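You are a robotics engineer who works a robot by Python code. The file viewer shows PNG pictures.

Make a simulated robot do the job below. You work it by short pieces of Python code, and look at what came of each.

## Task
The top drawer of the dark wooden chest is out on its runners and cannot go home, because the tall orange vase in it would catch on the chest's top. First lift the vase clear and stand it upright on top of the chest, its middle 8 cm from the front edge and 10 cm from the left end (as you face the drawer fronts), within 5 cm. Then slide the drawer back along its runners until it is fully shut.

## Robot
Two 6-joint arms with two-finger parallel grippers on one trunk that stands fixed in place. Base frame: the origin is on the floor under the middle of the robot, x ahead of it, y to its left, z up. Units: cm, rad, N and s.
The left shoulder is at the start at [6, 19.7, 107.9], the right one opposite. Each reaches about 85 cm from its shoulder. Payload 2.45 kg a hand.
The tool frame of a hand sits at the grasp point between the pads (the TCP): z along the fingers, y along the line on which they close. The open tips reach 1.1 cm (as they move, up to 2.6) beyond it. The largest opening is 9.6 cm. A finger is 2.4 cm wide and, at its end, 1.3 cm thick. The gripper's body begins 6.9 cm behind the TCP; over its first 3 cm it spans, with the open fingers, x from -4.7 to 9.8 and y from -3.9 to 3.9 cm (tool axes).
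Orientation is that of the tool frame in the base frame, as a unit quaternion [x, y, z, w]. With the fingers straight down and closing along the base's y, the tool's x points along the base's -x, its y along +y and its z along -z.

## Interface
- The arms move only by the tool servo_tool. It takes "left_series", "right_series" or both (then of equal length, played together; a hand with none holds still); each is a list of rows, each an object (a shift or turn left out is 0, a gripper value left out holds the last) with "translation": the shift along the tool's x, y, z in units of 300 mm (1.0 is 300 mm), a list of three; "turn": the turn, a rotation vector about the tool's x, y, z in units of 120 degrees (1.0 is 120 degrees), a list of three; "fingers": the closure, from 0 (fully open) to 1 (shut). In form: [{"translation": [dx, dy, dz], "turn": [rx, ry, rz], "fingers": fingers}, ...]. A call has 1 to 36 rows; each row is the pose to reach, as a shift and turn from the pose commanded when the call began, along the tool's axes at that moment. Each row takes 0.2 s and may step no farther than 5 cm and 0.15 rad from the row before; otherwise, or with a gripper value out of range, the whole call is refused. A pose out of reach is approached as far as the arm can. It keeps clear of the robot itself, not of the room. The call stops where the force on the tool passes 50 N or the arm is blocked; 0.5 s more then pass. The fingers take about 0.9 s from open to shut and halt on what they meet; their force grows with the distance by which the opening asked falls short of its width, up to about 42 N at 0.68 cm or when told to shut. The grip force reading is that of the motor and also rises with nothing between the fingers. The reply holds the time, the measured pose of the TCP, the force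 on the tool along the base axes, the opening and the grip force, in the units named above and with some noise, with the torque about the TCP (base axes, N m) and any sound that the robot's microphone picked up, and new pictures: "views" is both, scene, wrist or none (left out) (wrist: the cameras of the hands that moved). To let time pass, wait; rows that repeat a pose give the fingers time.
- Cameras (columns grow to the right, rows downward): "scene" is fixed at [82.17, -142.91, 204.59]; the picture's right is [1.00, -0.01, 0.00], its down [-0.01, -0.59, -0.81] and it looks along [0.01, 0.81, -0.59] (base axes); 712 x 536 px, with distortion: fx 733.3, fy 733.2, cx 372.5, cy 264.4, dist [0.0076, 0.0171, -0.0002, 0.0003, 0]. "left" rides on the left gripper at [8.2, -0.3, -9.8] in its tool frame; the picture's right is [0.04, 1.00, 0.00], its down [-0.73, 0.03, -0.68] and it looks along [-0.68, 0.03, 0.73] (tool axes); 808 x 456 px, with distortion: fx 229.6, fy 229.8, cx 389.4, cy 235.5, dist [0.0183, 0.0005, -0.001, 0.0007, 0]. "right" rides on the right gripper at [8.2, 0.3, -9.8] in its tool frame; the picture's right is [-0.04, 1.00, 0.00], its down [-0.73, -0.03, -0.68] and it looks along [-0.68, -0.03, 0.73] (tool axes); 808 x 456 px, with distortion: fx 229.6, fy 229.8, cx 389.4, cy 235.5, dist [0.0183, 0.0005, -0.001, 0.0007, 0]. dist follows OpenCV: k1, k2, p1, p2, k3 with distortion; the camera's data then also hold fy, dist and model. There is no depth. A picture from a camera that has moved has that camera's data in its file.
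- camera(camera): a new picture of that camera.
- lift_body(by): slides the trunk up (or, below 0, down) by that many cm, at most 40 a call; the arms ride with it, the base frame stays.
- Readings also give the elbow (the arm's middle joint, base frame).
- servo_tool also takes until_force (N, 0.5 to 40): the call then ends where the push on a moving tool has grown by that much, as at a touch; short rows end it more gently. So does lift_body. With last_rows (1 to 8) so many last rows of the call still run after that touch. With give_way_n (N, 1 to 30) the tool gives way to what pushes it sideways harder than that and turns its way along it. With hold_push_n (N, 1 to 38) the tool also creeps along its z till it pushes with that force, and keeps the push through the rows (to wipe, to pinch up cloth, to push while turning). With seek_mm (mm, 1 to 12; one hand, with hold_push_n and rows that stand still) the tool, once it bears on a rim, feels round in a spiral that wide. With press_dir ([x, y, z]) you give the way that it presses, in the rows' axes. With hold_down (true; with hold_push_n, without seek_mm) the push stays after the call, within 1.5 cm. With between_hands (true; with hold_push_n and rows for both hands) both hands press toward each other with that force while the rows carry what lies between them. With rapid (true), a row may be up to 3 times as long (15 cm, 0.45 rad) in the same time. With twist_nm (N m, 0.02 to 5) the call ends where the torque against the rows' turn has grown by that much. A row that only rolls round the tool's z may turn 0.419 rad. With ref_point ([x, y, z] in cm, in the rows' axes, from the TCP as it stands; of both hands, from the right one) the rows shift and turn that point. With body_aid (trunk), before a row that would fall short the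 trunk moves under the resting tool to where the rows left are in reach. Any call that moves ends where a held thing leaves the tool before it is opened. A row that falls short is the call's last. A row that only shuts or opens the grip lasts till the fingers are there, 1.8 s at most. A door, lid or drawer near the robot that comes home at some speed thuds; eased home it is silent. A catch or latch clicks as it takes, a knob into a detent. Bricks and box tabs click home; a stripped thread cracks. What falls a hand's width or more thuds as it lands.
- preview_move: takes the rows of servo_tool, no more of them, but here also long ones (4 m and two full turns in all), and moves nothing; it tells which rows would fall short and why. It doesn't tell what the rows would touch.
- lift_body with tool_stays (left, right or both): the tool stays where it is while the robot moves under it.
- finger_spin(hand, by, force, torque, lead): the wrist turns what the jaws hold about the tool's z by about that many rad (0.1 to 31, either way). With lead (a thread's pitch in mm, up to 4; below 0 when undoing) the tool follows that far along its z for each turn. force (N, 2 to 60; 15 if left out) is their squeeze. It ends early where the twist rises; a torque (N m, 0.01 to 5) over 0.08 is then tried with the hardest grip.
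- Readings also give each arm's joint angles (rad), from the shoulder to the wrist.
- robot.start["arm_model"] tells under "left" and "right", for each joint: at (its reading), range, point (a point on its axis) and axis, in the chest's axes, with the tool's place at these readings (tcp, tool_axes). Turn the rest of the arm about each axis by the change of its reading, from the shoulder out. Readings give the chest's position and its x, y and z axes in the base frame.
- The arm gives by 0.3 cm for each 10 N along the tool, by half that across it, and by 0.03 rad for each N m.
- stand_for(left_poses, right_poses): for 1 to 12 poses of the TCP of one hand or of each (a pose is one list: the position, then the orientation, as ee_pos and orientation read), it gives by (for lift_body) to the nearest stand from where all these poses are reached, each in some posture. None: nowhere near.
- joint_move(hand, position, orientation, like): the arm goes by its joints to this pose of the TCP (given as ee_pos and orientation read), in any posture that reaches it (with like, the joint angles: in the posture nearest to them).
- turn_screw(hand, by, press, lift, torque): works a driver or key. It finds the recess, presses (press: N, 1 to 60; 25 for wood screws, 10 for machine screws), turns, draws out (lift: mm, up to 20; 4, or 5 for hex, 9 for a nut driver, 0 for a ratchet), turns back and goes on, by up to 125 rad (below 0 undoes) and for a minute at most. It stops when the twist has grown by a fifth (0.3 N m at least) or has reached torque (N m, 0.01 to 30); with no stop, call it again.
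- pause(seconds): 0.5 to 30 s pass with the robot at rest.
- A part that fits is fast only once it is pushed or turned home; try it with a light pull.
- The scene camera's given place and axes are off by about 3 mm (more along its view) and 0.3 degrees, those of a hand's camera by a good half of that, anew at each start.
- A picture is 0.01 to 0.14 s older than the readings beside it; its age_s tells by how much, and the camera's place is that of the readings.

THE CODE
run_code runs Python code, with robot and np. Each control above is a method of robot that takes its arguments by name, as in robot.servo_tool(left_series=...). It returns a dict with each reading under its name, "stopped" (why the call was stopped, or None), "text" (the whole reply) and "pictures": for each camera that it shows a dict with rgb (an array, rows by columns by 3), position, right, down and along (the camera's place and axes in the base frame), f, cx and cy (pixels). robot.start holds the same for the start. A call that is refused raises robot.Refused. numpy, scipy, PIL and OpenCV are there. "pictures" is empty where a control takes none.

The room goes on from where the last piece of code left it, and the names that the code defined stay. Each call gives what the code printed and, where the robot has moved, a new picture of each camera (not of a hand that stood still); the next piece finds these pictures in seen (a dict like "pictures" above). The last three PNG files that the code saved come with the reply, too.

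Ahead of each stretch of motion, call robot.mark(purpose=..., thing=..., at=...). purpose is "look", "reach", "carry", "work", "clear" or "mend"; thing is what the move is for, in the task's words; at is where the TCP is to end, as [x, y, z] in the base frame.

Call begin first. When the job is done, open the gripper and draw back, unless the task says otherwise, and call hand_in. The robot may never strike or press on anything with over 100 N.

Request:
begin()

```text
The code runs in /workdir/runs/start0.
time: 0.0
left_ee_pos: [41.3, 14.75, 131.94]
left_orientation: [0.0, 1.0, 0.0, 0.0]
left_force: [-0.9, -0.7, 0.6]
left_wrist_torque: [0.01, -0.01, 0.01]
left_gripper_width: 9.58
left_grasp_force: 0.0
left_joint angles: [-0.525, 0.333, 0.0, 0.955, -0.335, 2.012, 0.405]
left_elbow: [18.33, 23.34, 139.14]
right_ee_pos: [39.36, -19.49, 131.87]
right_orientation: [0.0, 1.0, 0.0, -0.001]
right_force: [0.8, 0.1, 0.1]
right_wrist_torque: [0.0, -0.02, 0.01]
right_gripper_width: 9.6
right_grasp_force: 0.2
right_joint angles: [-0.452, 0.218, 0.0, 1.066, -0.344, 1.993, 0.332]
right_elbow: [15.67, -26.3, 139.6]
trunk travel left (down, up): [-55.4, 3.6]
chest position: [0.07, -0.02, 107.9]
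chest axes: [[1.0, -0.0002, -0.0005], [0.0002, 1.0, 0.0], [0.0005, 0.0, 1.0]]
at 0 s; pictures: scene, right, left
```

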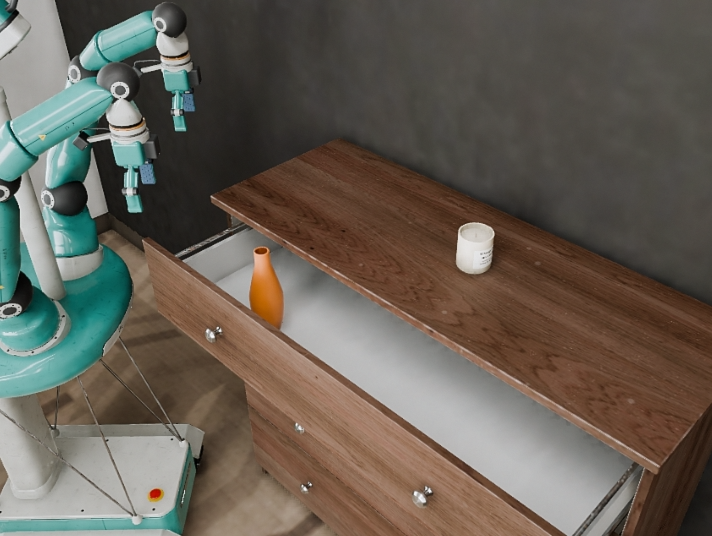

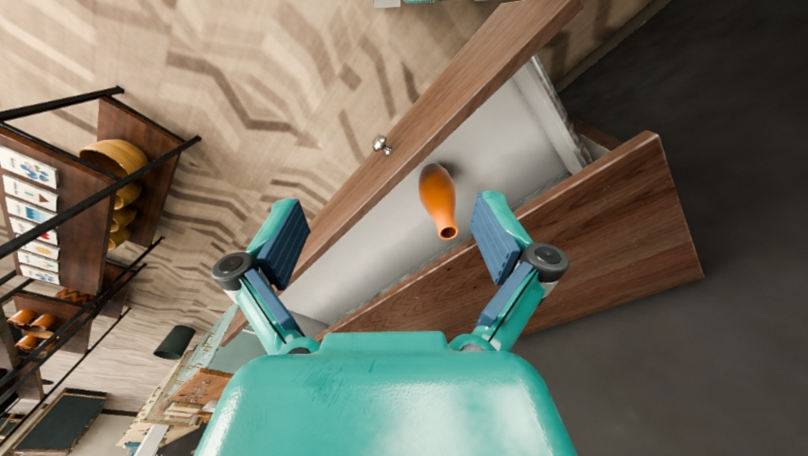

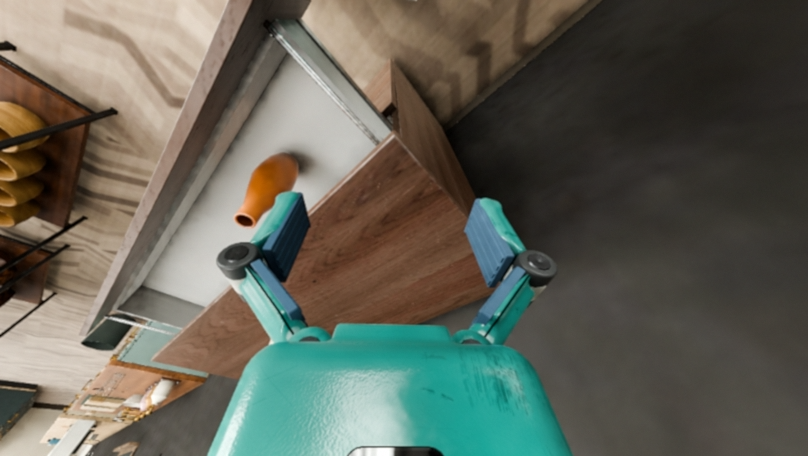

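```python
import cv2, json
from PIL import Image
S=robot.start
print(S.keys())
for k,p in S['pictures'].items():
    print(k,{a:b for a,b in p.items() if a!='rgb'})
    Image.fromarray(p['rgb']).resize((p['rgb'].shape[1]*2,p['rgb'].shape[0]*2),Image.LANCZOS).save(f'{k}0.png')
print(S['arm_model'])
```

```text
dict_keys(['stopped', 'text', 'time', 'left_ee_pos', 'left_orientation', 'left_force', 'left_wrist_torque', 'left_gripper_width', 'left_grasp_force', 'left_joint angles', 'left_elbow', 'right_ee_pos', 'right_orientation', 'right_force', 'right_wrist_torque', 'right_gripper_width', 'right_grasp_force', 'right_joint angles', 'right_elbow', 'trunk travel left (down, up)', 'chest position', 'chest axes', 'pictures', 'arm_model'])
scene {'position': array([  82.17, -142.91,  204.59]), 'right': array([ 0.9999, -0.0123,  0.    ]), 'down': array([-0.0072, -0.5877, -0.809 ]), 'along': array([ 0.0099,  0.809 , -0.5878]), 'f': 733.3, 'cx': 372.5, 'cy': 264.4, 'fy': 733.2, 'dist': array([ 0.0076,  0.0171, -0.0002,  0.0003,  0.    ]), 'model': 'radial', 'age_s': 0.122}
right {'position': array([ 31.04, -19.03, 141.61]), 'right': array([0.0398, 0.9992, 0.0013]), 'down': array([ 0.734 , -0.0301,  0.6785]), 'along': array([ 0.678 , -0.0262, -0.7346]), 'f': 229.6, 'cx': 389.4, 'cy': 235.5, 'fy': 229.8, 'dist': array([ 0.0183,  0.0005, -0.001 ,  0.0007,  0.    ]), 'model': 'radial', 'age_s': 0.115}
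left {'position': array([ 33.21,  14.56, 141.63]), 'right': array([-0.0416,  0.9991, -0.0018]), 'down': array([0.7339, 0.0318, 0.6785]), 'along': array([ 0.678 ,  0.0269, -0.7346]), 'f': 229.6, 'cx': 389.4, 'cy': 235.5, 'fy': 229.8, 'dist': array([ 0.0183,  0.0005, -0.001 ,  0.0007,  0.    ]), 'model': 'radial', 'age_s': 0.134}
{'left': {'at': [-0.52552, 0.33301, 0.0, 0.95487, -0.33423, 2.01184, 0.40561], 'range': [[-2.25147, 2.25147], [-1.46608, 2.05949], [0.0, 0.0], [0.03491, 2.56563], [-2.86234, 2.86234], [-2.00713, 2.00713], [-3.00197, 3.00197]], 'point': [[5.96, 14.3, -14.7], [5.95, 19.72, 0.15], [8.78, 21.43, 9.63], [18.3, 23.43, 31.25], [25.02, 21.81, 38.18], [41.13, 14.89, 46.48], [41.14, 14.89, 39.48]], 'axis': [[-0.0004, 0.3429, 0.9394], [0.5019, 0.8126, -0.2964], [0.0, 0.0, 0.0], [0.5019, 0.8126, -0.2964], [-0.8304, 0.3568, -0.4279], [0.3947, 0.9188, 0.0001], [-0.001, 0.0003, 1.0]], 'slides': [False, False, False, False, False, False, False], 'tcp': [41.15, 14.88, 24.32], 'tool_axes': [[-1.0, 0.0002, -0.001], [0.0002, 1.0, -0.0003], [0.001, -0.0003, -1.0]]}, 'right': {'at': [-0.45291, 0.21729, 0.0, 1.0664, -0.3447, 1.99317, 0.33196], 'range': [[-2.25147, 2.25147], [-1.46608, 2.05949], [0.0, 0.0], [0.03491, 2.56563], [-2.86234, 2.86234], [-2.00713, 2.00713], [-3.00197, 3.00197]], 'point': [[5.96, -14.3, -14.7], [5.95, -19.72, 0.15], [7.89, -22.19, 9.69], [15.54, -26.27, 31.75], [22.51, -25.14, 38.54], [39.23, -19.38, 46.5], [39.23, -19.38, 39.5]], 'axis': [[0.0004, 0.3429, -0.9394], [-0.4377, 0.8447, 0.3081], [0.0, 0.0, 0.0], [-0.4377, 0.8447, 0.3081], [0.8622, 0.2971, 0.4103], [-0.3258, 0.9454, 0.0], [0.0004, 0.0001, -1.0]], 'slides': [False, False, False, False, False, False, False], 'tcp': [39.24, -19.38, 24.34], 'tool_axes': [[-1.0, 0.0001, -0.0004], [0.0001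, 1.0, 0.0001], [0.0004, 0.0001, -1.0]]}}
at 0 s; pictures: scene0.png, right0.png, left0.png
```

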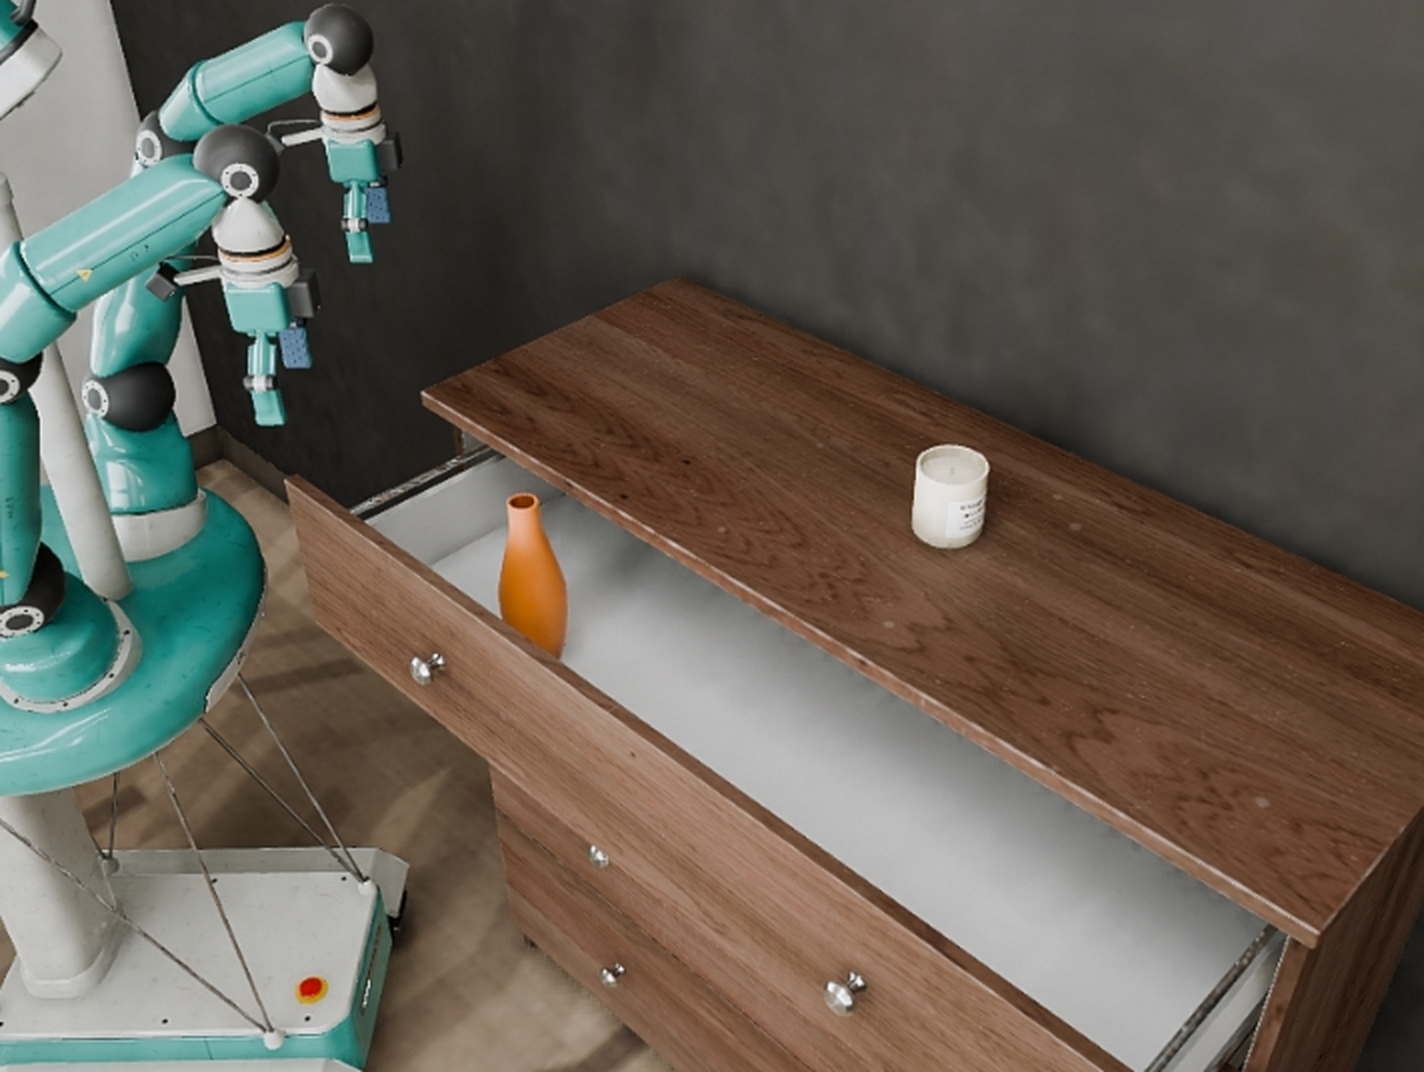

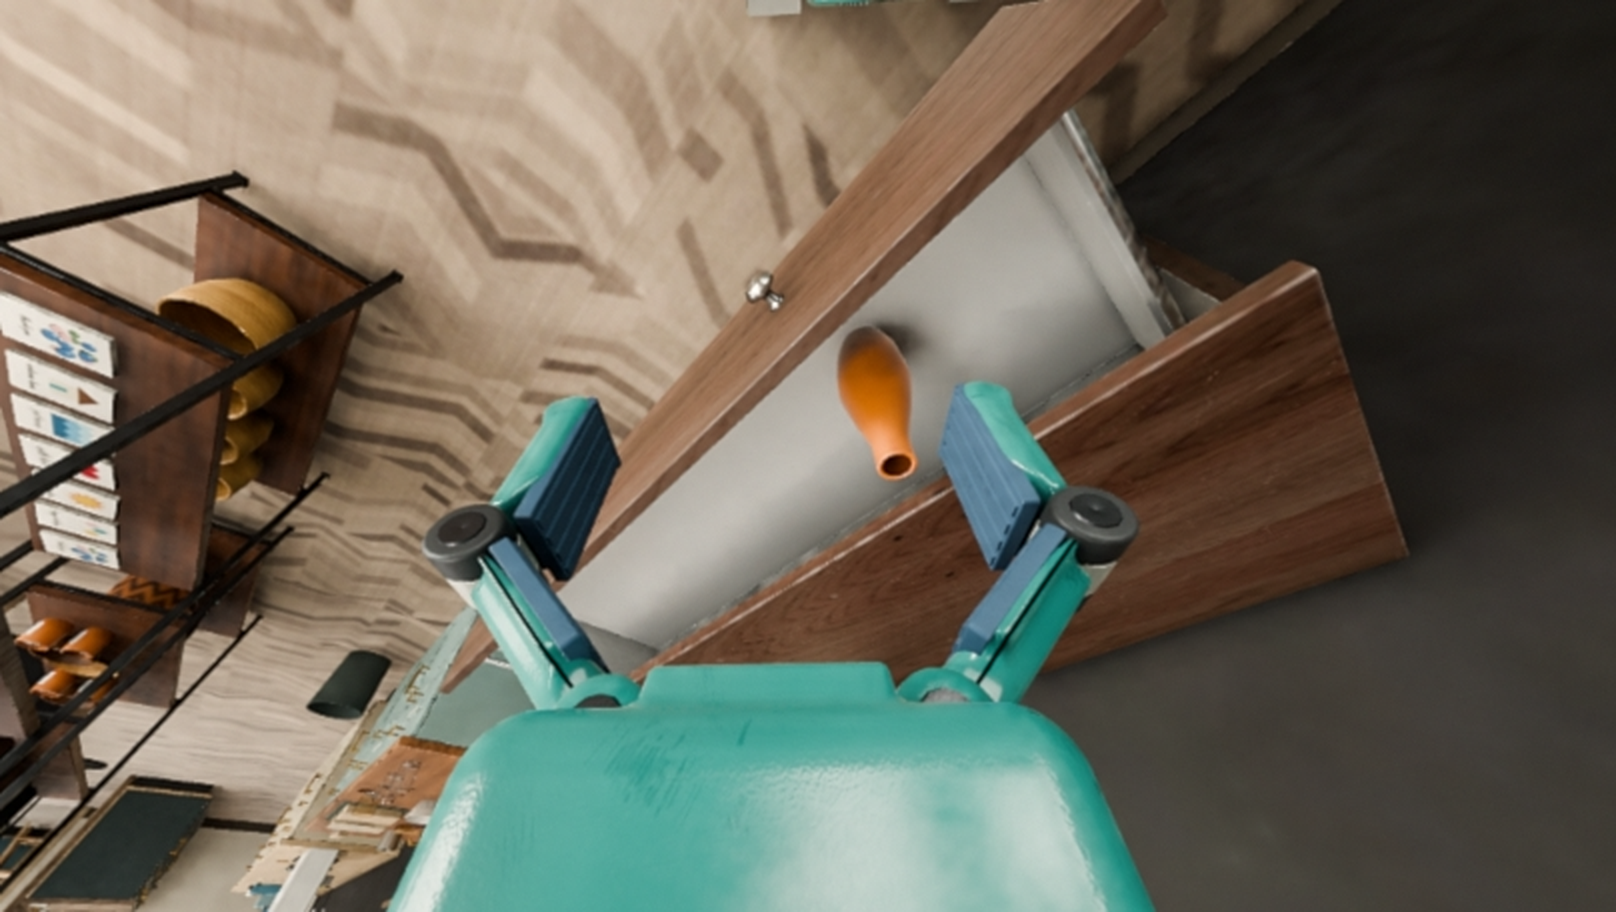

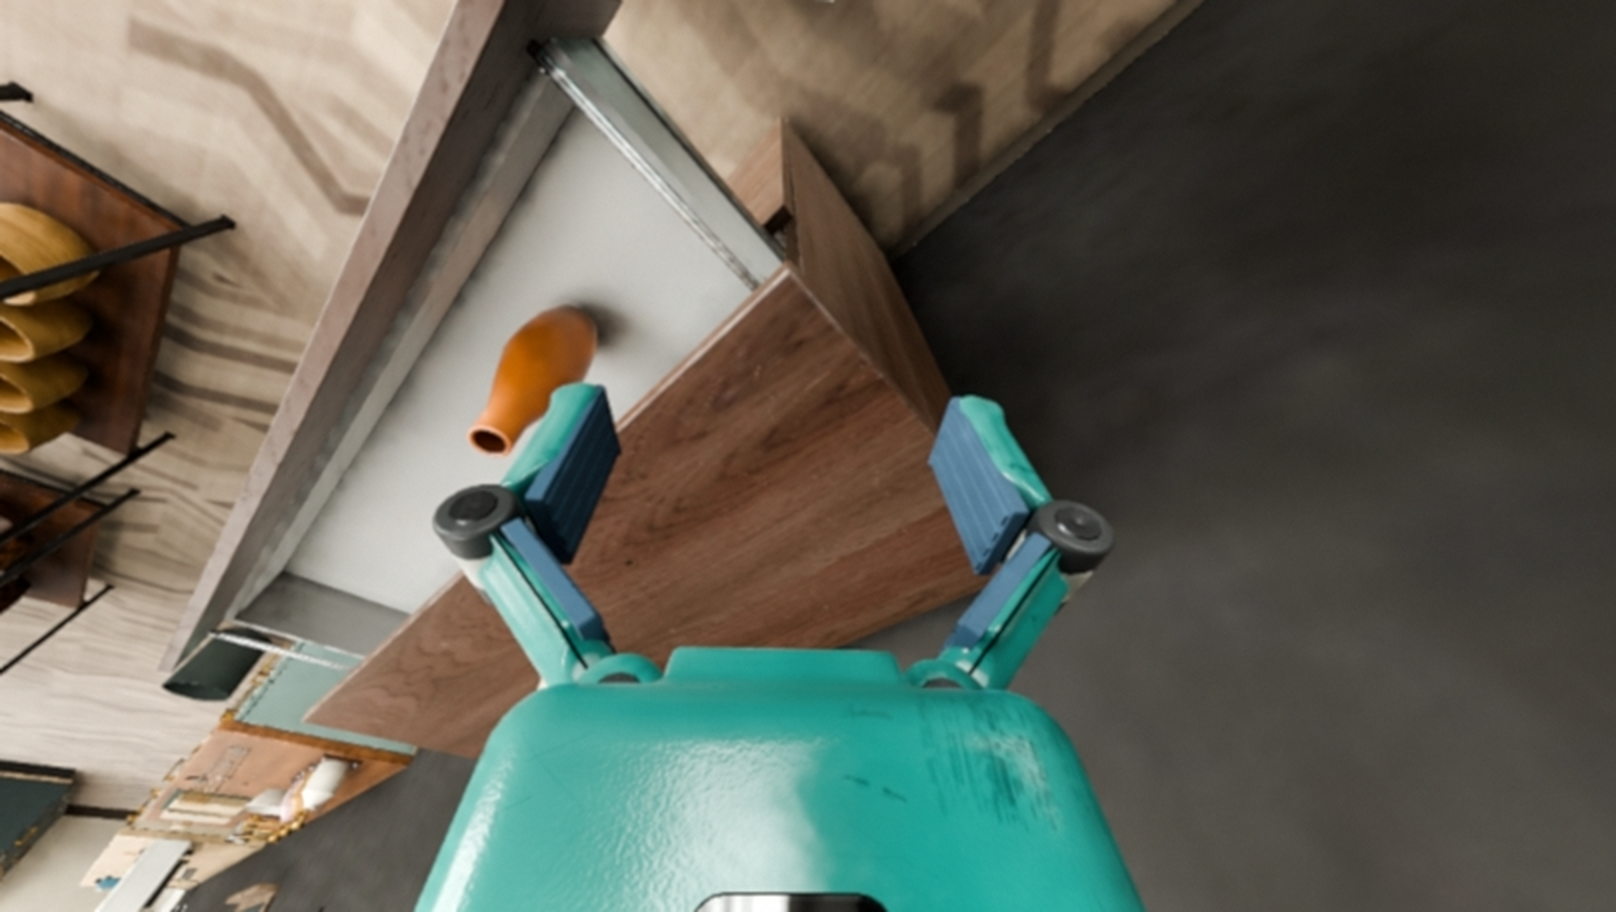

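```python
P0=S['pictures']
def ray(p,u,v):
    K=np.array([[p['f'],0,p['cx']],[0,p.get('fy',p['f']),p['cy']],[0,0,1]])
    xy=cv2.undistortPoints(np.array([[[u,v]]],float),K,np.array(p['dist'],float))[0,0]
    d=xy[0]*np.array(p['right'])+xy[1]*np.array(p['down'])+np.array(p['along'])
    return np.array(p['position'],float),d/np.linalg.norm(d)
def proj(p,X):
    X=np.atleast_2d(np.array(X,float))-p['position']
    Xc=np.stack([X@p['right'],X@p['down'],X@p['along']],1)
    K=np.array([[p['f'],0,p['cx']],[0,p.get('fy',p['f']),p['cy']],[0,0,1]])
    return cv2.projectPoints(Xc,np.zeros(3),np.zeros(3),K,np.array(p['dist'],float))[0][:,0]
def tri(obs):
    A=np.zeros((3,3));b=np.zeros(3)
    for p,u,v in obs:
        o,d=ray(p,u,v);M=np.eye(3)-np.outer(d,d);A+=M;b+=M@o
    X=np.linalg.solve(A,b)
    return X,[np.round(proj(p,X)[0]-[u,v],1).tolist() for p,u,v in obs]
def onz(p,u,v,z):
    o,d=ray(p,u,v);return o+d*(z-o[2])/d[2]
def h(u,v): return ((u+0.5)/2-0.5,(v+0.5)/2-0.5)
sc,ri,le=P0['scene'],P0['right'],P0['left']
pts={'mouth':[(sc,*h(523,501)),(ri,*h(896,465)),(le,*h(489,439))],
'FLtop':[(sc,*h(422,392)),(ri,*h(1316,268)),(le,*h(788,266))],
'BLtop':[(sc,*h(677,278)),(ri,*h(1408,554))],
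'FRtop':[(sc,*h(1320,934)),(le,*h(305,719))],
'knobL':[(sc,*h(422,671)),(ri,*h(758,286))],
'drawerTLfront':[(sc,*h(286,479)),(ri,*h(1158,-3))],
}
for k,o in pts.items():
    X,r=tri(o);print(k,X.round(2),r)
def crop(p,x0,y0,x1,y1,s,name,marks=[]):
    im=Image.fromarray(p['rgb']).crop((x0,y0,x1,y1)).resize(((x1-x0)*s,(y1-y0)*s),Image.BICUBIC)
    a=np.array(im)
    for m in marks:
        cv2.circle(a,(int((m[0]-x0+0.5)*s),int((m[1]-y0+0.5)*s)),2,(0,255,0),-1)
    Image.fromarray(a).save(name)
crop(sc,130,170,320,360,6,'c1.png')
crop(ri,360,120,490,250,8,'c2.png')
crop(le,210,130,330,250,8,'c3.png')
```

```text
mouth [ 58.98  -9.28 111.11] [[-0.6, 1.8], [2.2, 0.5], [-1.0, 1.1]]
FLtop [ 43.67  15.46 110.6 ] [[-0.4, 1.5], [3.4, 1.7], [-0.3, -0.3]]
BLtop [ 74.76  46.7  110.65] [[0.0, 1.2], [2.3, 1.1]]
FRtop [128.41 -68.14 109.78] [[-1.6, 2.0], [0.4, 1.0]]
knobL [ 47.99 -21.57  97.39] [[-0.9, 0.6], [0.6, 1.1]]
drawerTLfront [ 30.47  -0.53 108.9 ] [[0.3, -0.2], [-0.2, -1.0]]
at 0 s; pictures: c1.png, c2.png, c3.png
```

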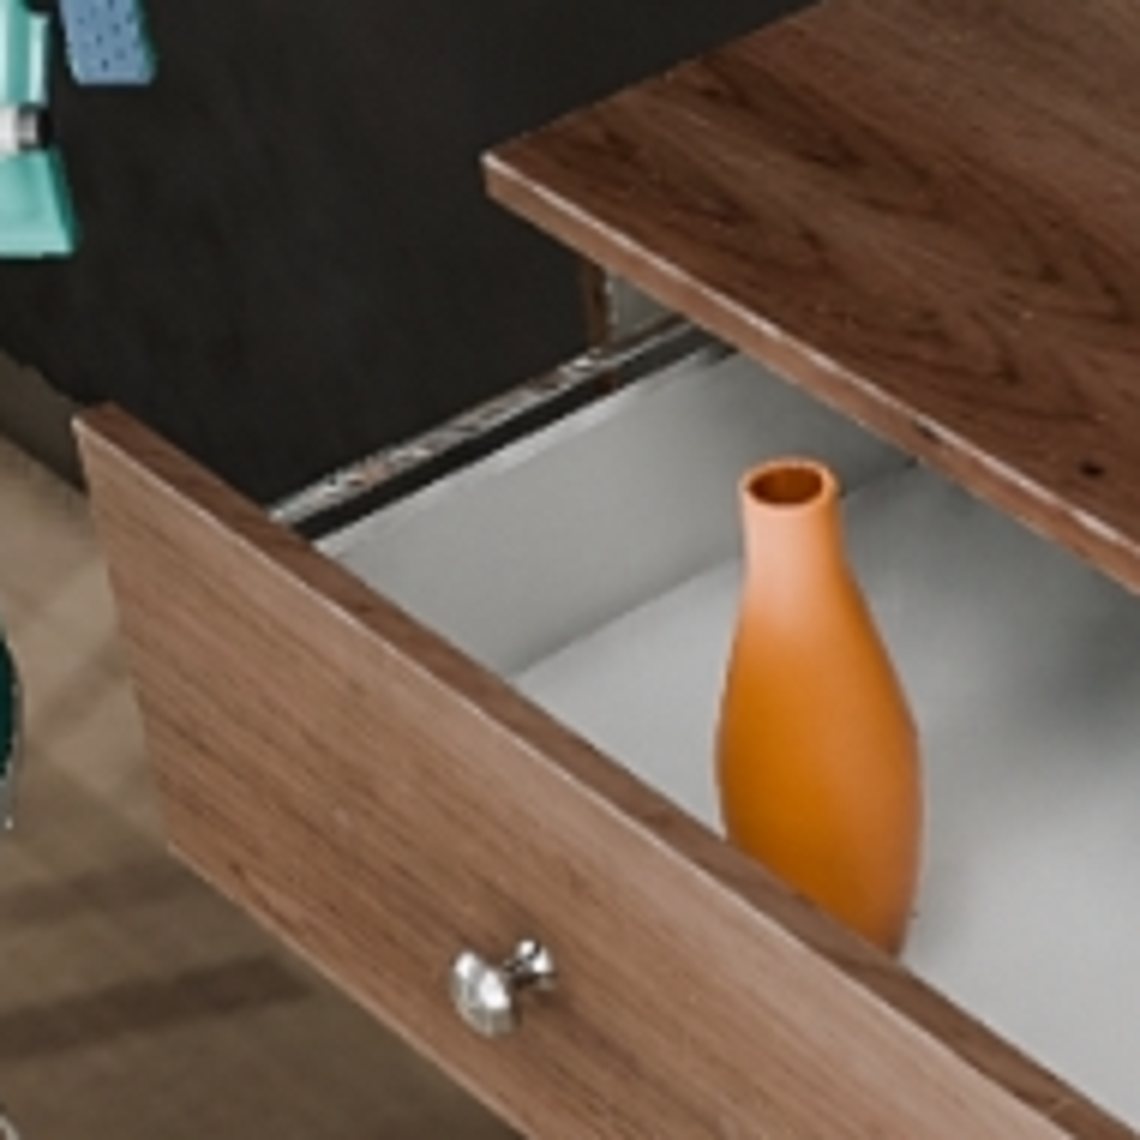

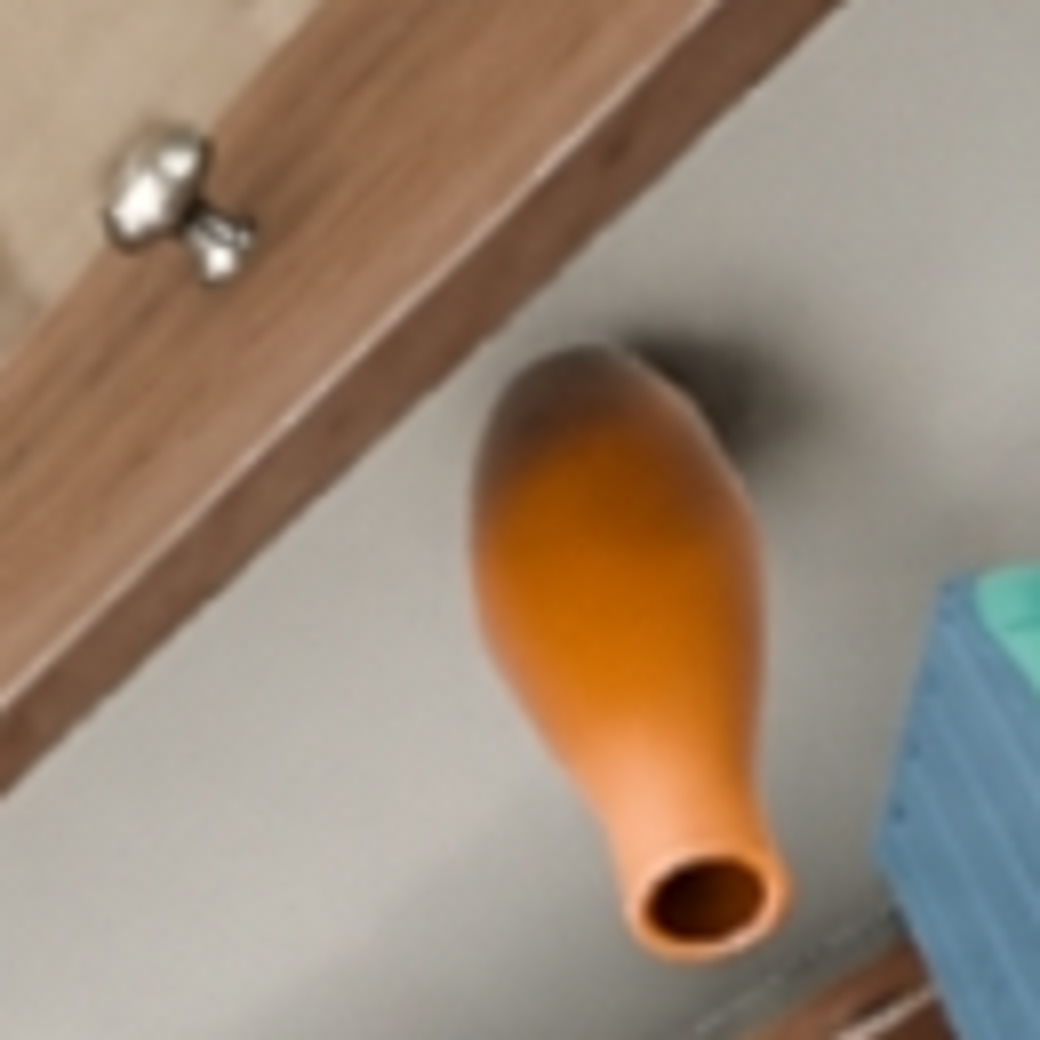

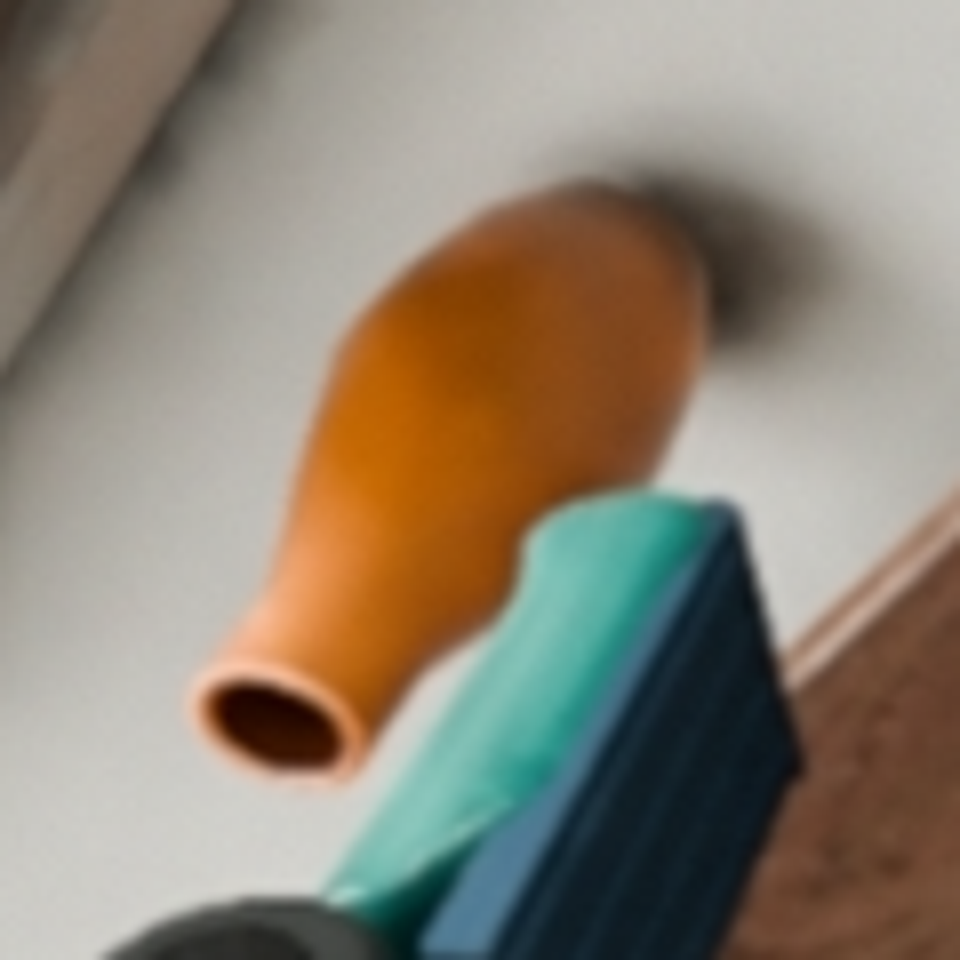

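```python
from scipy.spatial.transform import Rotation as Rot, Slerp
from scipy.optimize import least_squares
def cc(u,v,x0,y0,s): return (x0+(u+0.5)/s-0.5,y0+(v+0.5)/s-0.5)
obs={'mouth':[('scene',*cc(789,485,130,170,6)),('right',*cc(706,900,360,120,8)),('left',*cc(277,723,210,130,8))],
'FL':[('scene',*cc(484,157,130,170,6)),('right',*h(1316,268)),('left',*h(788,264))],
'BL':[('scene',*h(677,278)),('right',*h(1408,554))],
'FR':[('scene',*h(1320,934)),('left',*h(303,719))],
'knob':[('scene',*cc(484,992,130,170,6)),('right',*cc(157,188,360,120,8))],
}
def adj(p,x):
    q=dict(p);R=Rot.from_rotvec(x[3:]).as_matrix()
    q['position']=p['position']+x[:3]
    for k in('right','down','along'):q[k]=R@p[k]
    return q
names=['scene','right','left']
def unpack(x):
    cams={n:adj(P0[n],x[6*i:6*i+6]) for i,n in enumerate(names)}
    FL=x[18:21];a=x[21];n=np.array([np.cos(a),np.sin(a),0]);t=np.array([np.sin(a),-np.cos(a),0])
    return cams,{'FL':FL,'BL':FL+x[22]*n,'FR':FL+x[23]*t,'mouth':x[24:27],'knob':x[27:30]},n,t
def res(x):
    cams,X,n,t=unpack(x);r=[]
    for k,o in obs.items():
        for c,u,v in o:r+=list((proj(cams[c],X[k])[0]-[u,v])/0.6)
    for i,s in enumerate([1,.6,.6]):
        r+=list(x[6*i:6*i+3]/(0.3*s))+list(x[6*i+3:6*i+6]/(np.radians(.3)*s))
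    return r
x0=np.r_[np.zeros(18),43.7,15.5,110.6,np.pi/4,44,119,59,-9.3,111,48,-21.6,97.4]
sol=least_squares(res,x0);cams,X,n,t=unpack(sol.x);CAL={nm:sol.x[6*i:6*i+6] for i,nm in enumerate(names)}
print(sol.cost,sol.x[:18].round(3),np.degrees(sol.x[21]),sol.x[22:24]);print({k:v.round(2) for k,v in X.items()})
FL=X['FL'];M=X['mouth']
def ch(p):d=np.array(p)-FL;return np.array([d@t,d@n,p[2]]).round(2)
print('mouth',ch(M),'knob',ch(X['knob']))
# profile from the scene picture
def onplane(p,u,v,P,N):
    o,d=ray(p,u,v);return o+d*((P-o)@N)/(d@N)
prof=[(0,1.75),(1.5,1.72),(3,1.8),(5,2.3),(8,3.2),(11,3.85),(13,3.95),(16,3.7),(19,3.0),(21,2.3)]
def rings(M,prof):
    a=np.linspace(0,2*np.pi,48)
    return np.concatenate([np.stack([M[0]+r*np.cos(a),M[1]+r*np.sin(a),M[2]-d+0*a],1) for d,r in prof])
G=rings(M,prof)
crop(sc,220,230,310,350,8,'c1.png',proj(cams['scene'],G))
crop(ri,390,140,490,250,8,'c2.png',proj(cams['right'],G))
crop(le,210,130,330,250,8,'c3.png',proj(cams['left'],G))
```

```text
2.735955221863666 [-0.039 -0.11  -0.165 -0.003  0.    -0.002  0.11   0.049  0.    -0.002
 -0.     0.    -0.096 -0.009  0.059 -0.003 -0.002  0.001] 45.149573000715044 [ 44.3201952  119.49759081]
{'FL': array([ 43.75,  15.43, 110.05]), 'BL': array([ 75.01,  46.85, 110.05]), 'FR': array([128.47, -68.84, 110.05]), 'mouth': array([ 59.23,  -9.54, 110.79]), 'knob': array([ 48.16, -21.66,  96.79])}
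mouth [ 28.59  -6.79 110.79] knob [ 29.28 -23.19  96.79]
at 0 s; pictures: c1.png, c2.png, c3.png
```

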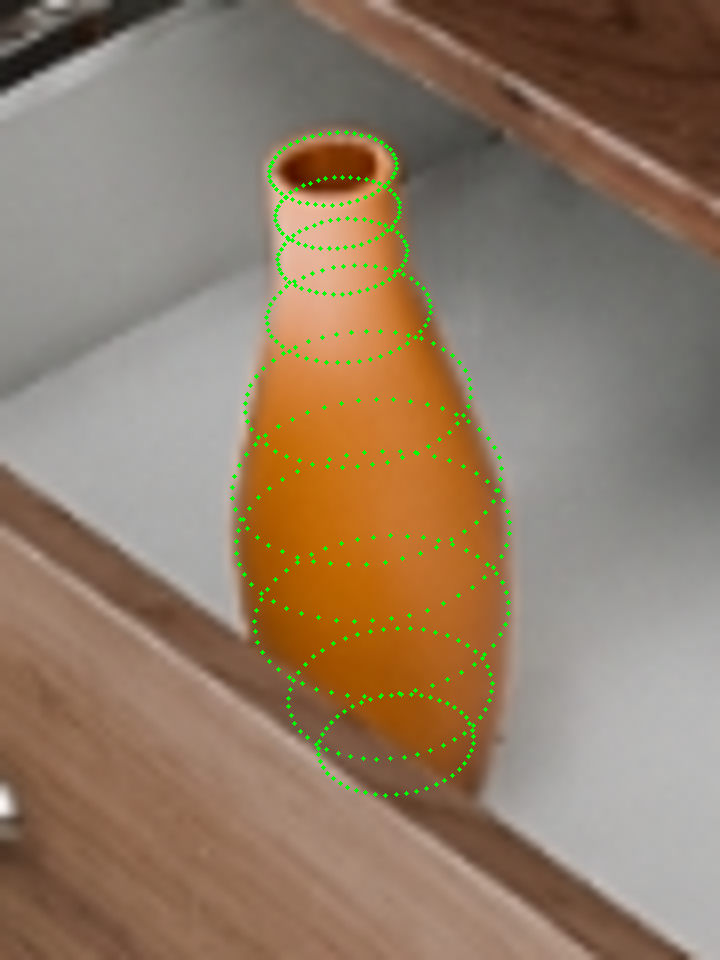

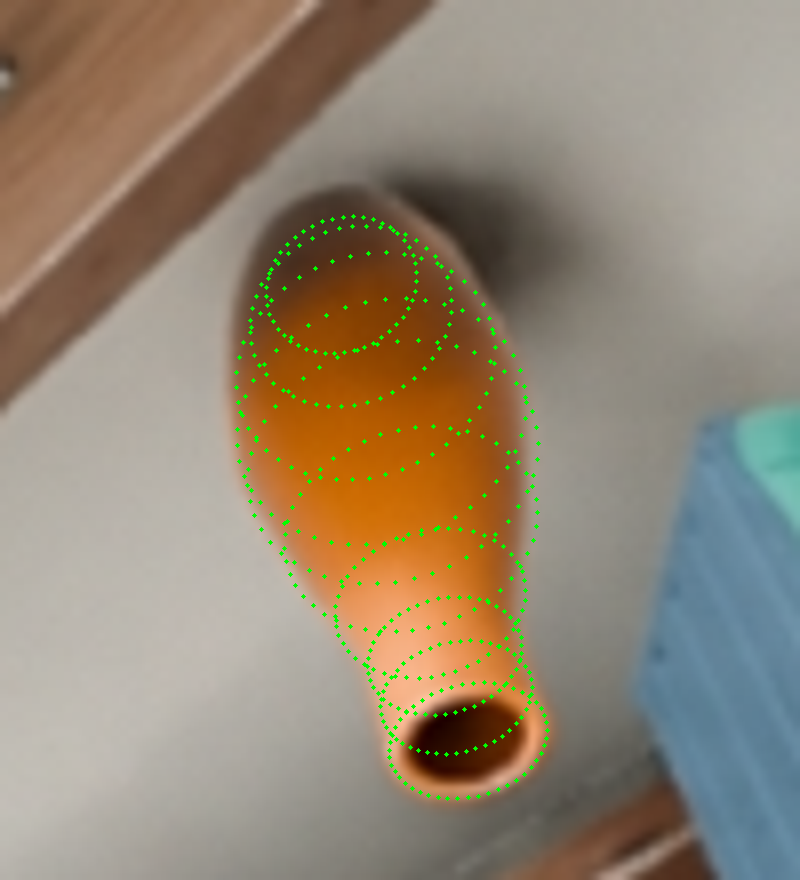

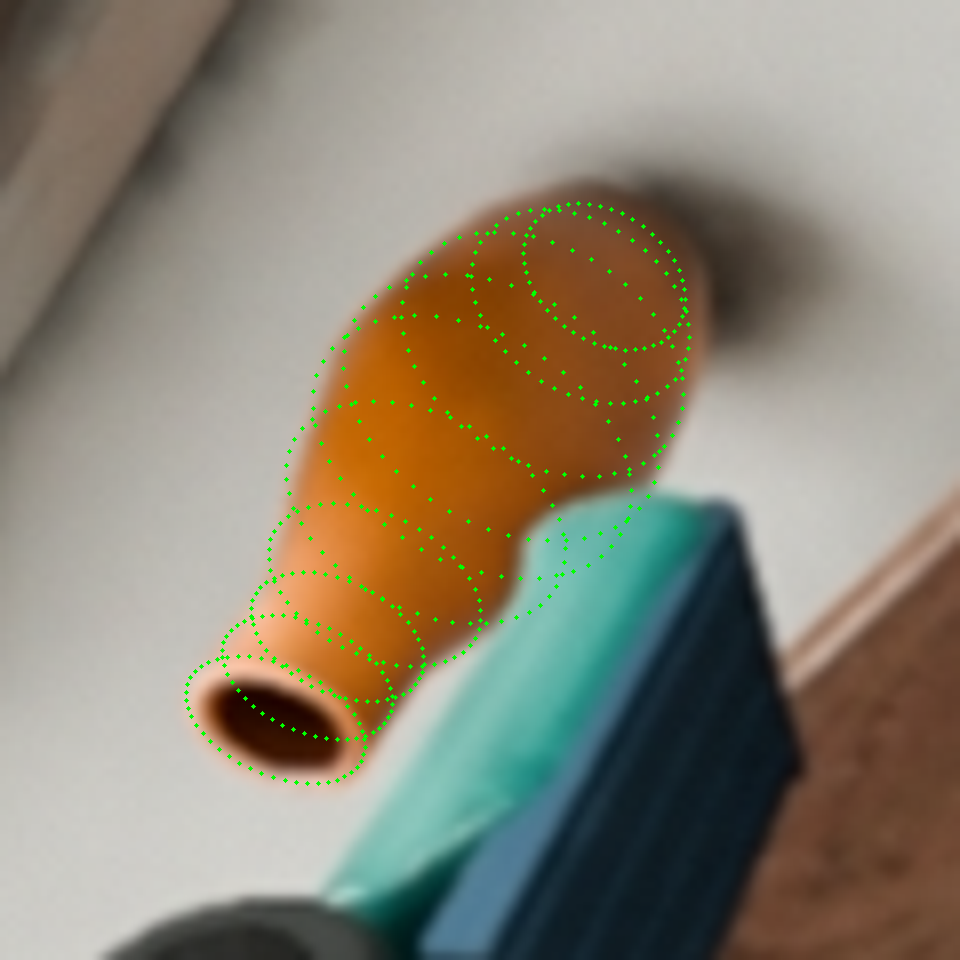

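```python
# drawer floor line (left side) and front panel
for z in (85,86,87,88,89,90):
    a=[ch(onz(cams['scene'],*cc(u,v,130,170,6),z))[0] for u,v in[(515,675),(730,560)]]
    b=[ch(onz(cams['right'],*h(u,v),z))[0] for u,v in[(1027,155),(1141,347)]]
    print(z,a,b, 'right end',ch(onz(cams['left'],*h(287,572),z)))
for d in(-20,-20.5,-21):
    print(d,[ch(onplane(cams['scene'],*cc(u,v,130,170,6),FL+d*n,n)) for u,v in[(77,420),(170,848),(1020,1135),(540,965)]], [ch(onplane(cams['right'],*cc(u,v,360,120,8),FL+d*n,n)) for u,v in[(712,0),(0,705),(228,252)]],[ch(onplane(cams['left'],*h(u,v),FL+d*n,n)) for u,v in[(457,0),(160,668)]])
prof=[(0,1.75),(1.5,1.7),(3,1.72),(5,2.1),(8,2.9),(11,3.55),(14,3.9),(17,3.75),(20,3.3),(23.3,2.5)]
G=rings(M,prof)
crop(ri,390,140,490,250,8,'c2.png',proj(cams['right'],G))
crop(le,210,130,330,250,8,'c3.png',proj(cams['left'],G))
AM=S['arm_model']
def fk(hand,q,chest=np.array([0.07,-0.02,107.9])):
    m=AM[hand];R=np.eye(3);T=np.zeros(3);pts=[]
    for i in range(7):
        p=np.array(m['point'][i]);ax=np.array(m['axis'][i])
        pts.append(R@p+T+chest)
        Ri=Rot.from_rotvec(ax*(q[i]-m['at'][i])).as_matrix()
        T=T+R@(p-Ri@p);R=R@Ri
    return R@np.array(m['tcp'])+T+chest,R@np.array(m['tool_axes']).T,pts
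def ik(hand,p,R,q0,chest=np.array([0.07,-0.02,107.9])):
    idx=[0,1,3,4,5,6];rg=np.array(AM[hand]['range'])[idx]
    def f(x):
        q=np.zeros(7);q[idx]=x;pp,RR,_=fk(hand,q,chest)
        return np.r_[pp-p,30*Rot.from_matrix(RR@R.T).as_rotvec()]
    s=least_squares(f,np.clip(np.array(q0)[idx],rg[:,0]+1e-4,rg[:,1]-1e-4),bounds=(rg[:,0],rg[:,1]))
    q=np.zeros(7);q[idx]=s.x;return q,np.linalg.norm(s.fun)
def ori(tilt,yaw,roll=0):
    R0=np.diag([-1.,1,-1])
    return (Rot.from_euler('z',yaw,degrees=True)*Rot.from_euler('y',-tilt,degrees=True)).as_matrix()@R0@Rot.from_euler('z',roll,degrees=True).as_matrix()
TG=FL+8*n+10*t;print('target',TG)
for tilt in(30,40,45,50,55,60):
    q=AM['left']['at']
    for nm,p,yaw in[('grasp',[M[0],M[1],108.8],-35),('lift',[M[0],M[1],135],-35),('over',[TG[0],TG[1],135],-15),('set',[TG[0],TG[1],131.5],-15)]:
        q,e=ik('left',np.array(p),ori(tilt,yaw),q);print(tilt,nm,q.round(2),round(e,2))
```

```text
85 [np.float64(0.86), np.float64(0.86)] [np.float64(4.66), np.float64(4.86)] right end [123.92 -17.89  85.  ]
86 [np.float64(2.02), np.float64(2.01)] [np.float64(4.85), np.float64(5.05)] right end [121.61 -17.71  86.  ]
87 [np.float64(3.17), np.float64(3.17)] [np.float64(5.04), np.float64(5.23)] right end [119.31 -17.54  87.  ]
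88 [np.float64(4.33), np.float64(4.33)] [np.float64(5.23), np.float64(5.42)] right end [117.   -17.37  88.  ]
89 [np.float64(5.49), np.float64(5.48)] [np.float64(5.41), np.float64(5.6)] right end [114.69 -17.2   89.  ]
90 [np.float64(6.64), np.float64(6.64)] [np.float64(5.6), np.float64(5.79)] right end [112.38 -17.03  90.  ]
-20 [array([ 5.000e-02, -2.000e+01,  1.067e+02]), array([ -0.24, -20.  ,  84.61]), array([ 55.96, -20.  , 105.06]), array([ 28.02, -20.  ,  95.3 ])] [array([ 17.21, -20.  , 105.78]), array([ 38.23, -20.  , 105.83]), array([ 30.25, -20.  ,  93.7 ])] [array([  4.19, -20.  , 108.6 ]), array([110.59, -20.  , 109.6 ])]
-20.5 [array([  1.12, -20.5 , 107.45]), array([  0.83, -20.5 ,  85.53]), array([ 56.6 , -20.5 , 105.82]), array([ 28.87, -20.5 ,  96.14])] [array([ 17.14, -20.5 , 107.12]), array([ 37.37, -20.5 , 107.17]), array([ 29.69, -20.5 ,  95.5 ])] [array([  4.66, -20.5 , 107.21]), array([115.54, -20.5 , 108.25])]
-21 [array([  2.18, -21.  , 108.2 ]), array([  1.89, -21.  ,  86.45]), array([ 57.23, -21.  , 106.58]), array([ 29.72, -21.  ,  96.98])] [array([ 17.07, -21.  , 108.47]), array([ 36.51, -21.  , 108.52]), array([ 29.12, -21.  ,  97.3 ])] [array([  5.12, -21.  , 105.81]), array([120.49, -21.  , 106.89])]
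target [ 56.48288803  14.05165067 110.05362953]
30 grasp [-0.57  0.77  0.    1.31 -0.37  0.75  0.11] 0.0
30 lift [-0.7   0.91  0.    0.23 -0.29  1.6  -0.06] 4.39
30 over [-0.43  0.5   0.    0.66 -0.37  1.58  0.  ] 0.0
30 set [-0.41  0.4   0.    0.96 -0.37  1.39  0.05] 0.0
40 grasp [-0.56  0.69  0.    1.53 -0.49  0.45  0.24] 0.0
40 lift [-0.7   0.9   0.    0.23 -0.28  1.49 -0.07] 1.3
40 over [-0.43  0.3   0.    1.05 -0.39  1.23  0.07] 0.0
40 set [-0.4   0.25  0.    1.24 -0.4   1.09  0.1 ] 0.0
45 grasp [-0.55  0.66  0.    1.62 -0.65  0.31  0.39] 0.0
45 lift [-0.69  0.81  0.    0.43 -0.28  1.33 -0.04] 0.0
45 over [-0.43  0.23  0.    1.19 -0.41  1.07  0.1 ] 0.0
45 set [-0.4   0.19  0.    1.36 -0.42  0.94  0.13] 0.0
50 grasp [-0.54  0.64  0.    1.7  -1.01  0.18  0.75] 0.0
50 lift [-0.69  0.66  0.    0.77 -0.29  1.06  0.01] 0.0
50 over [-0.42  0.17  0.    1.32 -0.43  0.92  0.14] 0.0
50 set [-0.39  0.14  0.    1.47 -0.45  0.8   0.17] 0.0
55 grasp [-0.53  0.63  0.    1.78 -1.96  0.14  1.68] 0.0
55 lift [-0.68  0.57  0.    0.96 -0.31  0.86  0.04] 0.0
55 over [-0.41  0.12  0.    1.43 -0.47  0.78  0.17] 0.0
55 set [-0.38  0.1   0.    1.57 -0.5   0.66  0.22] 0.0
60 grasp [-0.51  0.63  0.    1.84  0.43 -0.22 -0.72] 0.0
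60 lift [-0.69  0.5   0.    1.14  2.75 -0.67 -3.  ] 0.7
60 over [-0.4   0.08  0.    1.53  2.62 -0.63 -2.92] 0.0
60 set [-0.37  0.06  0.    1.67  2.57 -0.52 -2.85] 0.0
at 0 s; pictures: c2.png, c3.png
```

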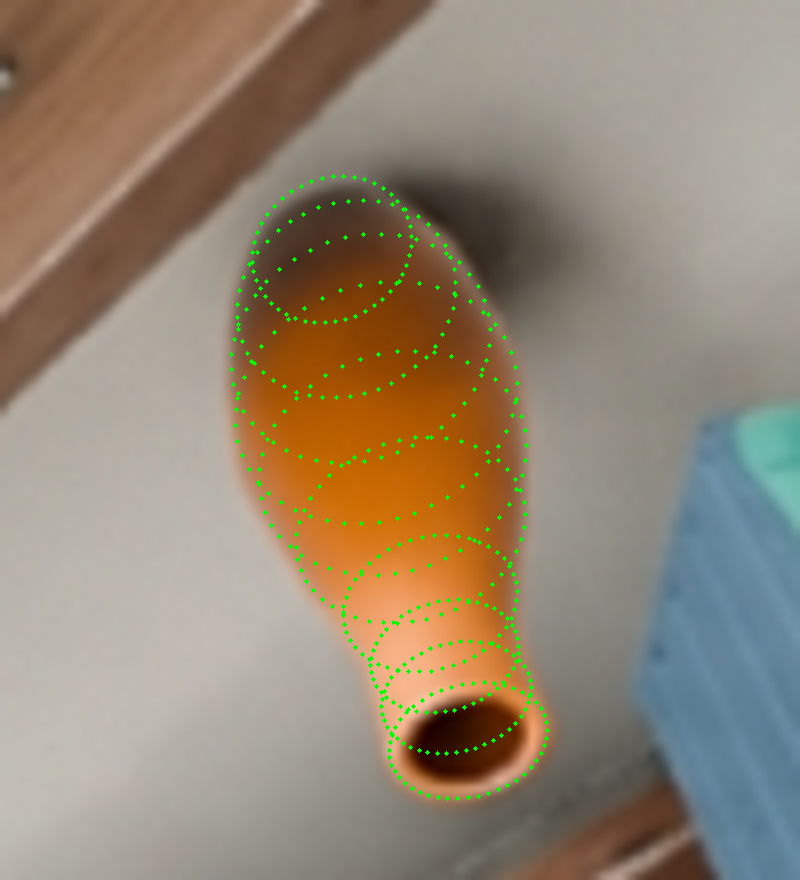

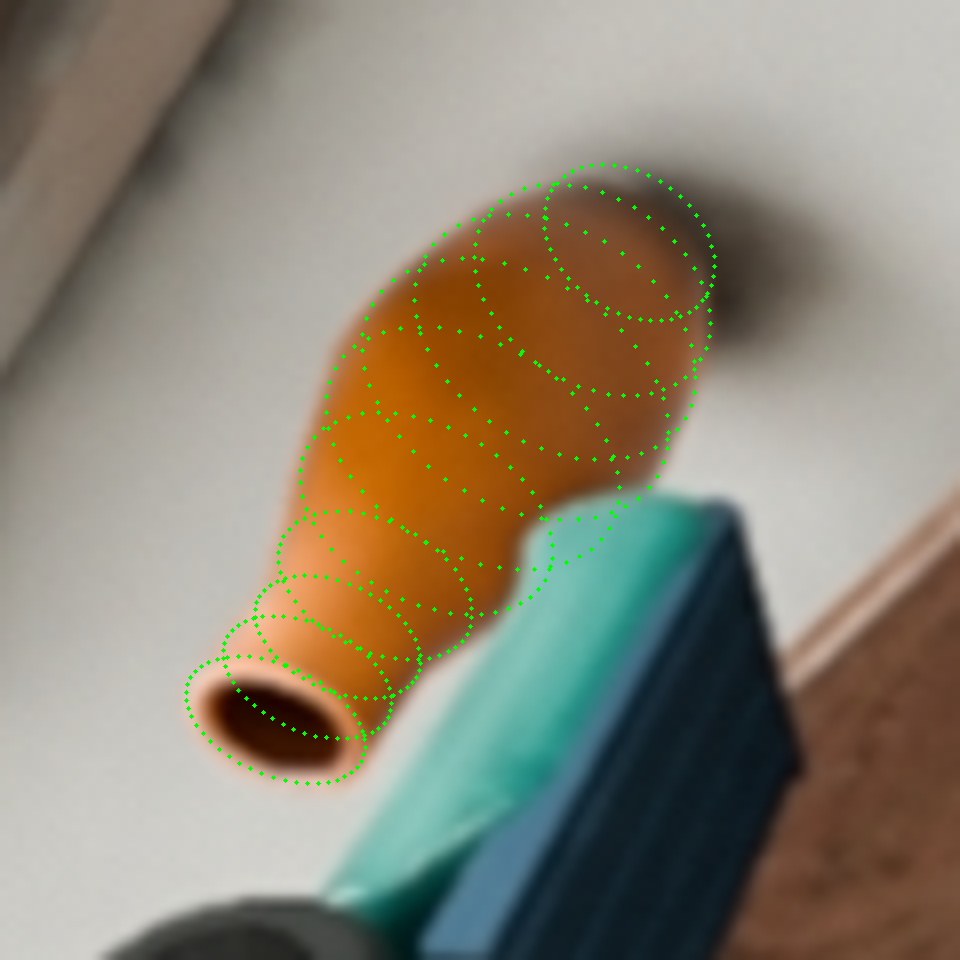

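```python
last=S
def pose(hand,r=None):
    r=r or last
    return np.array(r[hand+'_ee_pos'],float),Rot.from_quat(r[hand+'_orientation']).as_matrix()
def mkrows(p0,R0,poses):
    rows=[]
    for p,R,f in poses:
        row={'translation':(R0.T@(np.array(p)-p0)/30).tolist(),'turn':(Rot.from_matrix(R0.T@R).as_rotvec()/np.radians(120)).tolist()}
        if f is not None:row['fingers']=float(np.clip(f,0,1))
        rows.append(row)
    return rows
def ease(N):
    u=np.arange(1,N+1)/N;return u*u*(3-2*u)
def line(p0,R0,p1,R1,N,f0=None,f1=None,e=True):
    sl=Slerp([0,1],Rot.from_matrix([R0,R1]))
    return [(p0+(np.array(p1)-p0)*s,sl(s).as_matrix(),None if f1 is None else f0+(f1-f0)*s) for s in (ease(N) if e else np.arange(1,N+1)/N)]
def show(r,hand):
    print('stopped:',r['stopped'],'t',r['time'])
    for k in r:
        if k.startswith(hand) or k.startswith('chest pos') or 'sound' in k:print(' ',k,r[k])
Rg=ori(40,-38);Pg=np.array([M[0],M[1],108.9]);Ppre=Pg-7*Rg[:,2]
p0,R0=pose('left')
path=line(p0,R0,Ppre,Rg,13,0,0.3)
rows=mkrows(p0,R0,path)
print(robot.preview_move(left_series=rows+mkrows(p0,R0,[(Pg,Rg,None),(Pg+[0,0,8],Rg,None),(Pg-6*t+[0,0,25],Rg,None),(np.array([TG[0],TG[1],134]),ori(40,-20),None),(np.array([TG[0],TG[1],130]),ori(40,-20),None)]))['text'])
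q=AM['left']['at']
for p,R,f in path:
    q,e=ik('left',p,R,q);print(ch(p),ch(p+R@[9.8,3.9,-6.9]),q.round(2),round(e,2))
```

```text
every row is in reach
[ -0.83  -2.3  131.64] [-10.64  -6.38 138.42] [-0.53  0.33  0.    0.99 -0.33  1.98  0.41] 0.0
[  0.36  -2.54 130.81] [ -9.77  -6.41 137.23] [-0.54  0.32  0.    1.04 -0.33  1.9   0.4 ] 0.0
[  2.17  -2.9  129.55] [ -8.41  -6.45 135.41] [-0.55  0.31  0.    1.11 -0.32  1.8   0.39] 0.0
[  4.47  -3.37 127.95] [ -6.62  -6.44 133.09] [-0.56  0.31  0.    1.19 -0.32  1.66  0.37] 0.0
[  7.12  -3.9  126.11] [ -4.47  -6.37 130.4 ] [-0.57  0.31  0.    1.28 -0.32  1.51  0.34] 0.0
[  9.97  -4.47 124.12] [ -2.05  -6.24 127.49] [-0.58  0.32  0.    1.37 -0.33  1.34  0.31] 0.0
[ 12.89  -5.06 122.08] [  0.56  -6.03 124.51] [-0.59  0.34  0.    1.44 -0.33  1.17  0.27] 0.0
[ 15.75  -5.64 120.1 ] [  3.23  -5.79 121.61] [-0.59  0.37  0.    1.5  -0.34  1.01  0.23] 0.0
[ 18.39  -6.17 118.25] [  5.82  -5.53 118.94] [-0.58  0.4   0.    1.55 -0.35  0.86  0.19] 0.0
[ 20.69  -6.63 116.65] [  8.16  -5.28 116.63] [-0.58  0.44  0.    1.58 -0.36  0.73  0.15] 0.0
[ 22.5   -7.   115.39] [ 10.06  -5.07 114.84] [-0.57  0.48  0.    1.6  -0.36  0.62  0.11] 0.0
[ 23.69  -7.24 114.56] [ 11.33  -4.93 113.67] [-0.57  0.5   0.    1.61 -0.36  0.56  0.08] 0.0
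[ 24.12  -7.32 114.26] [ 11.8   -4.87 113.25] [-0.57  0.51  0.    1.61 -0.36  0.54  0.07] 0.0
at 0 s; pictures: scene
```

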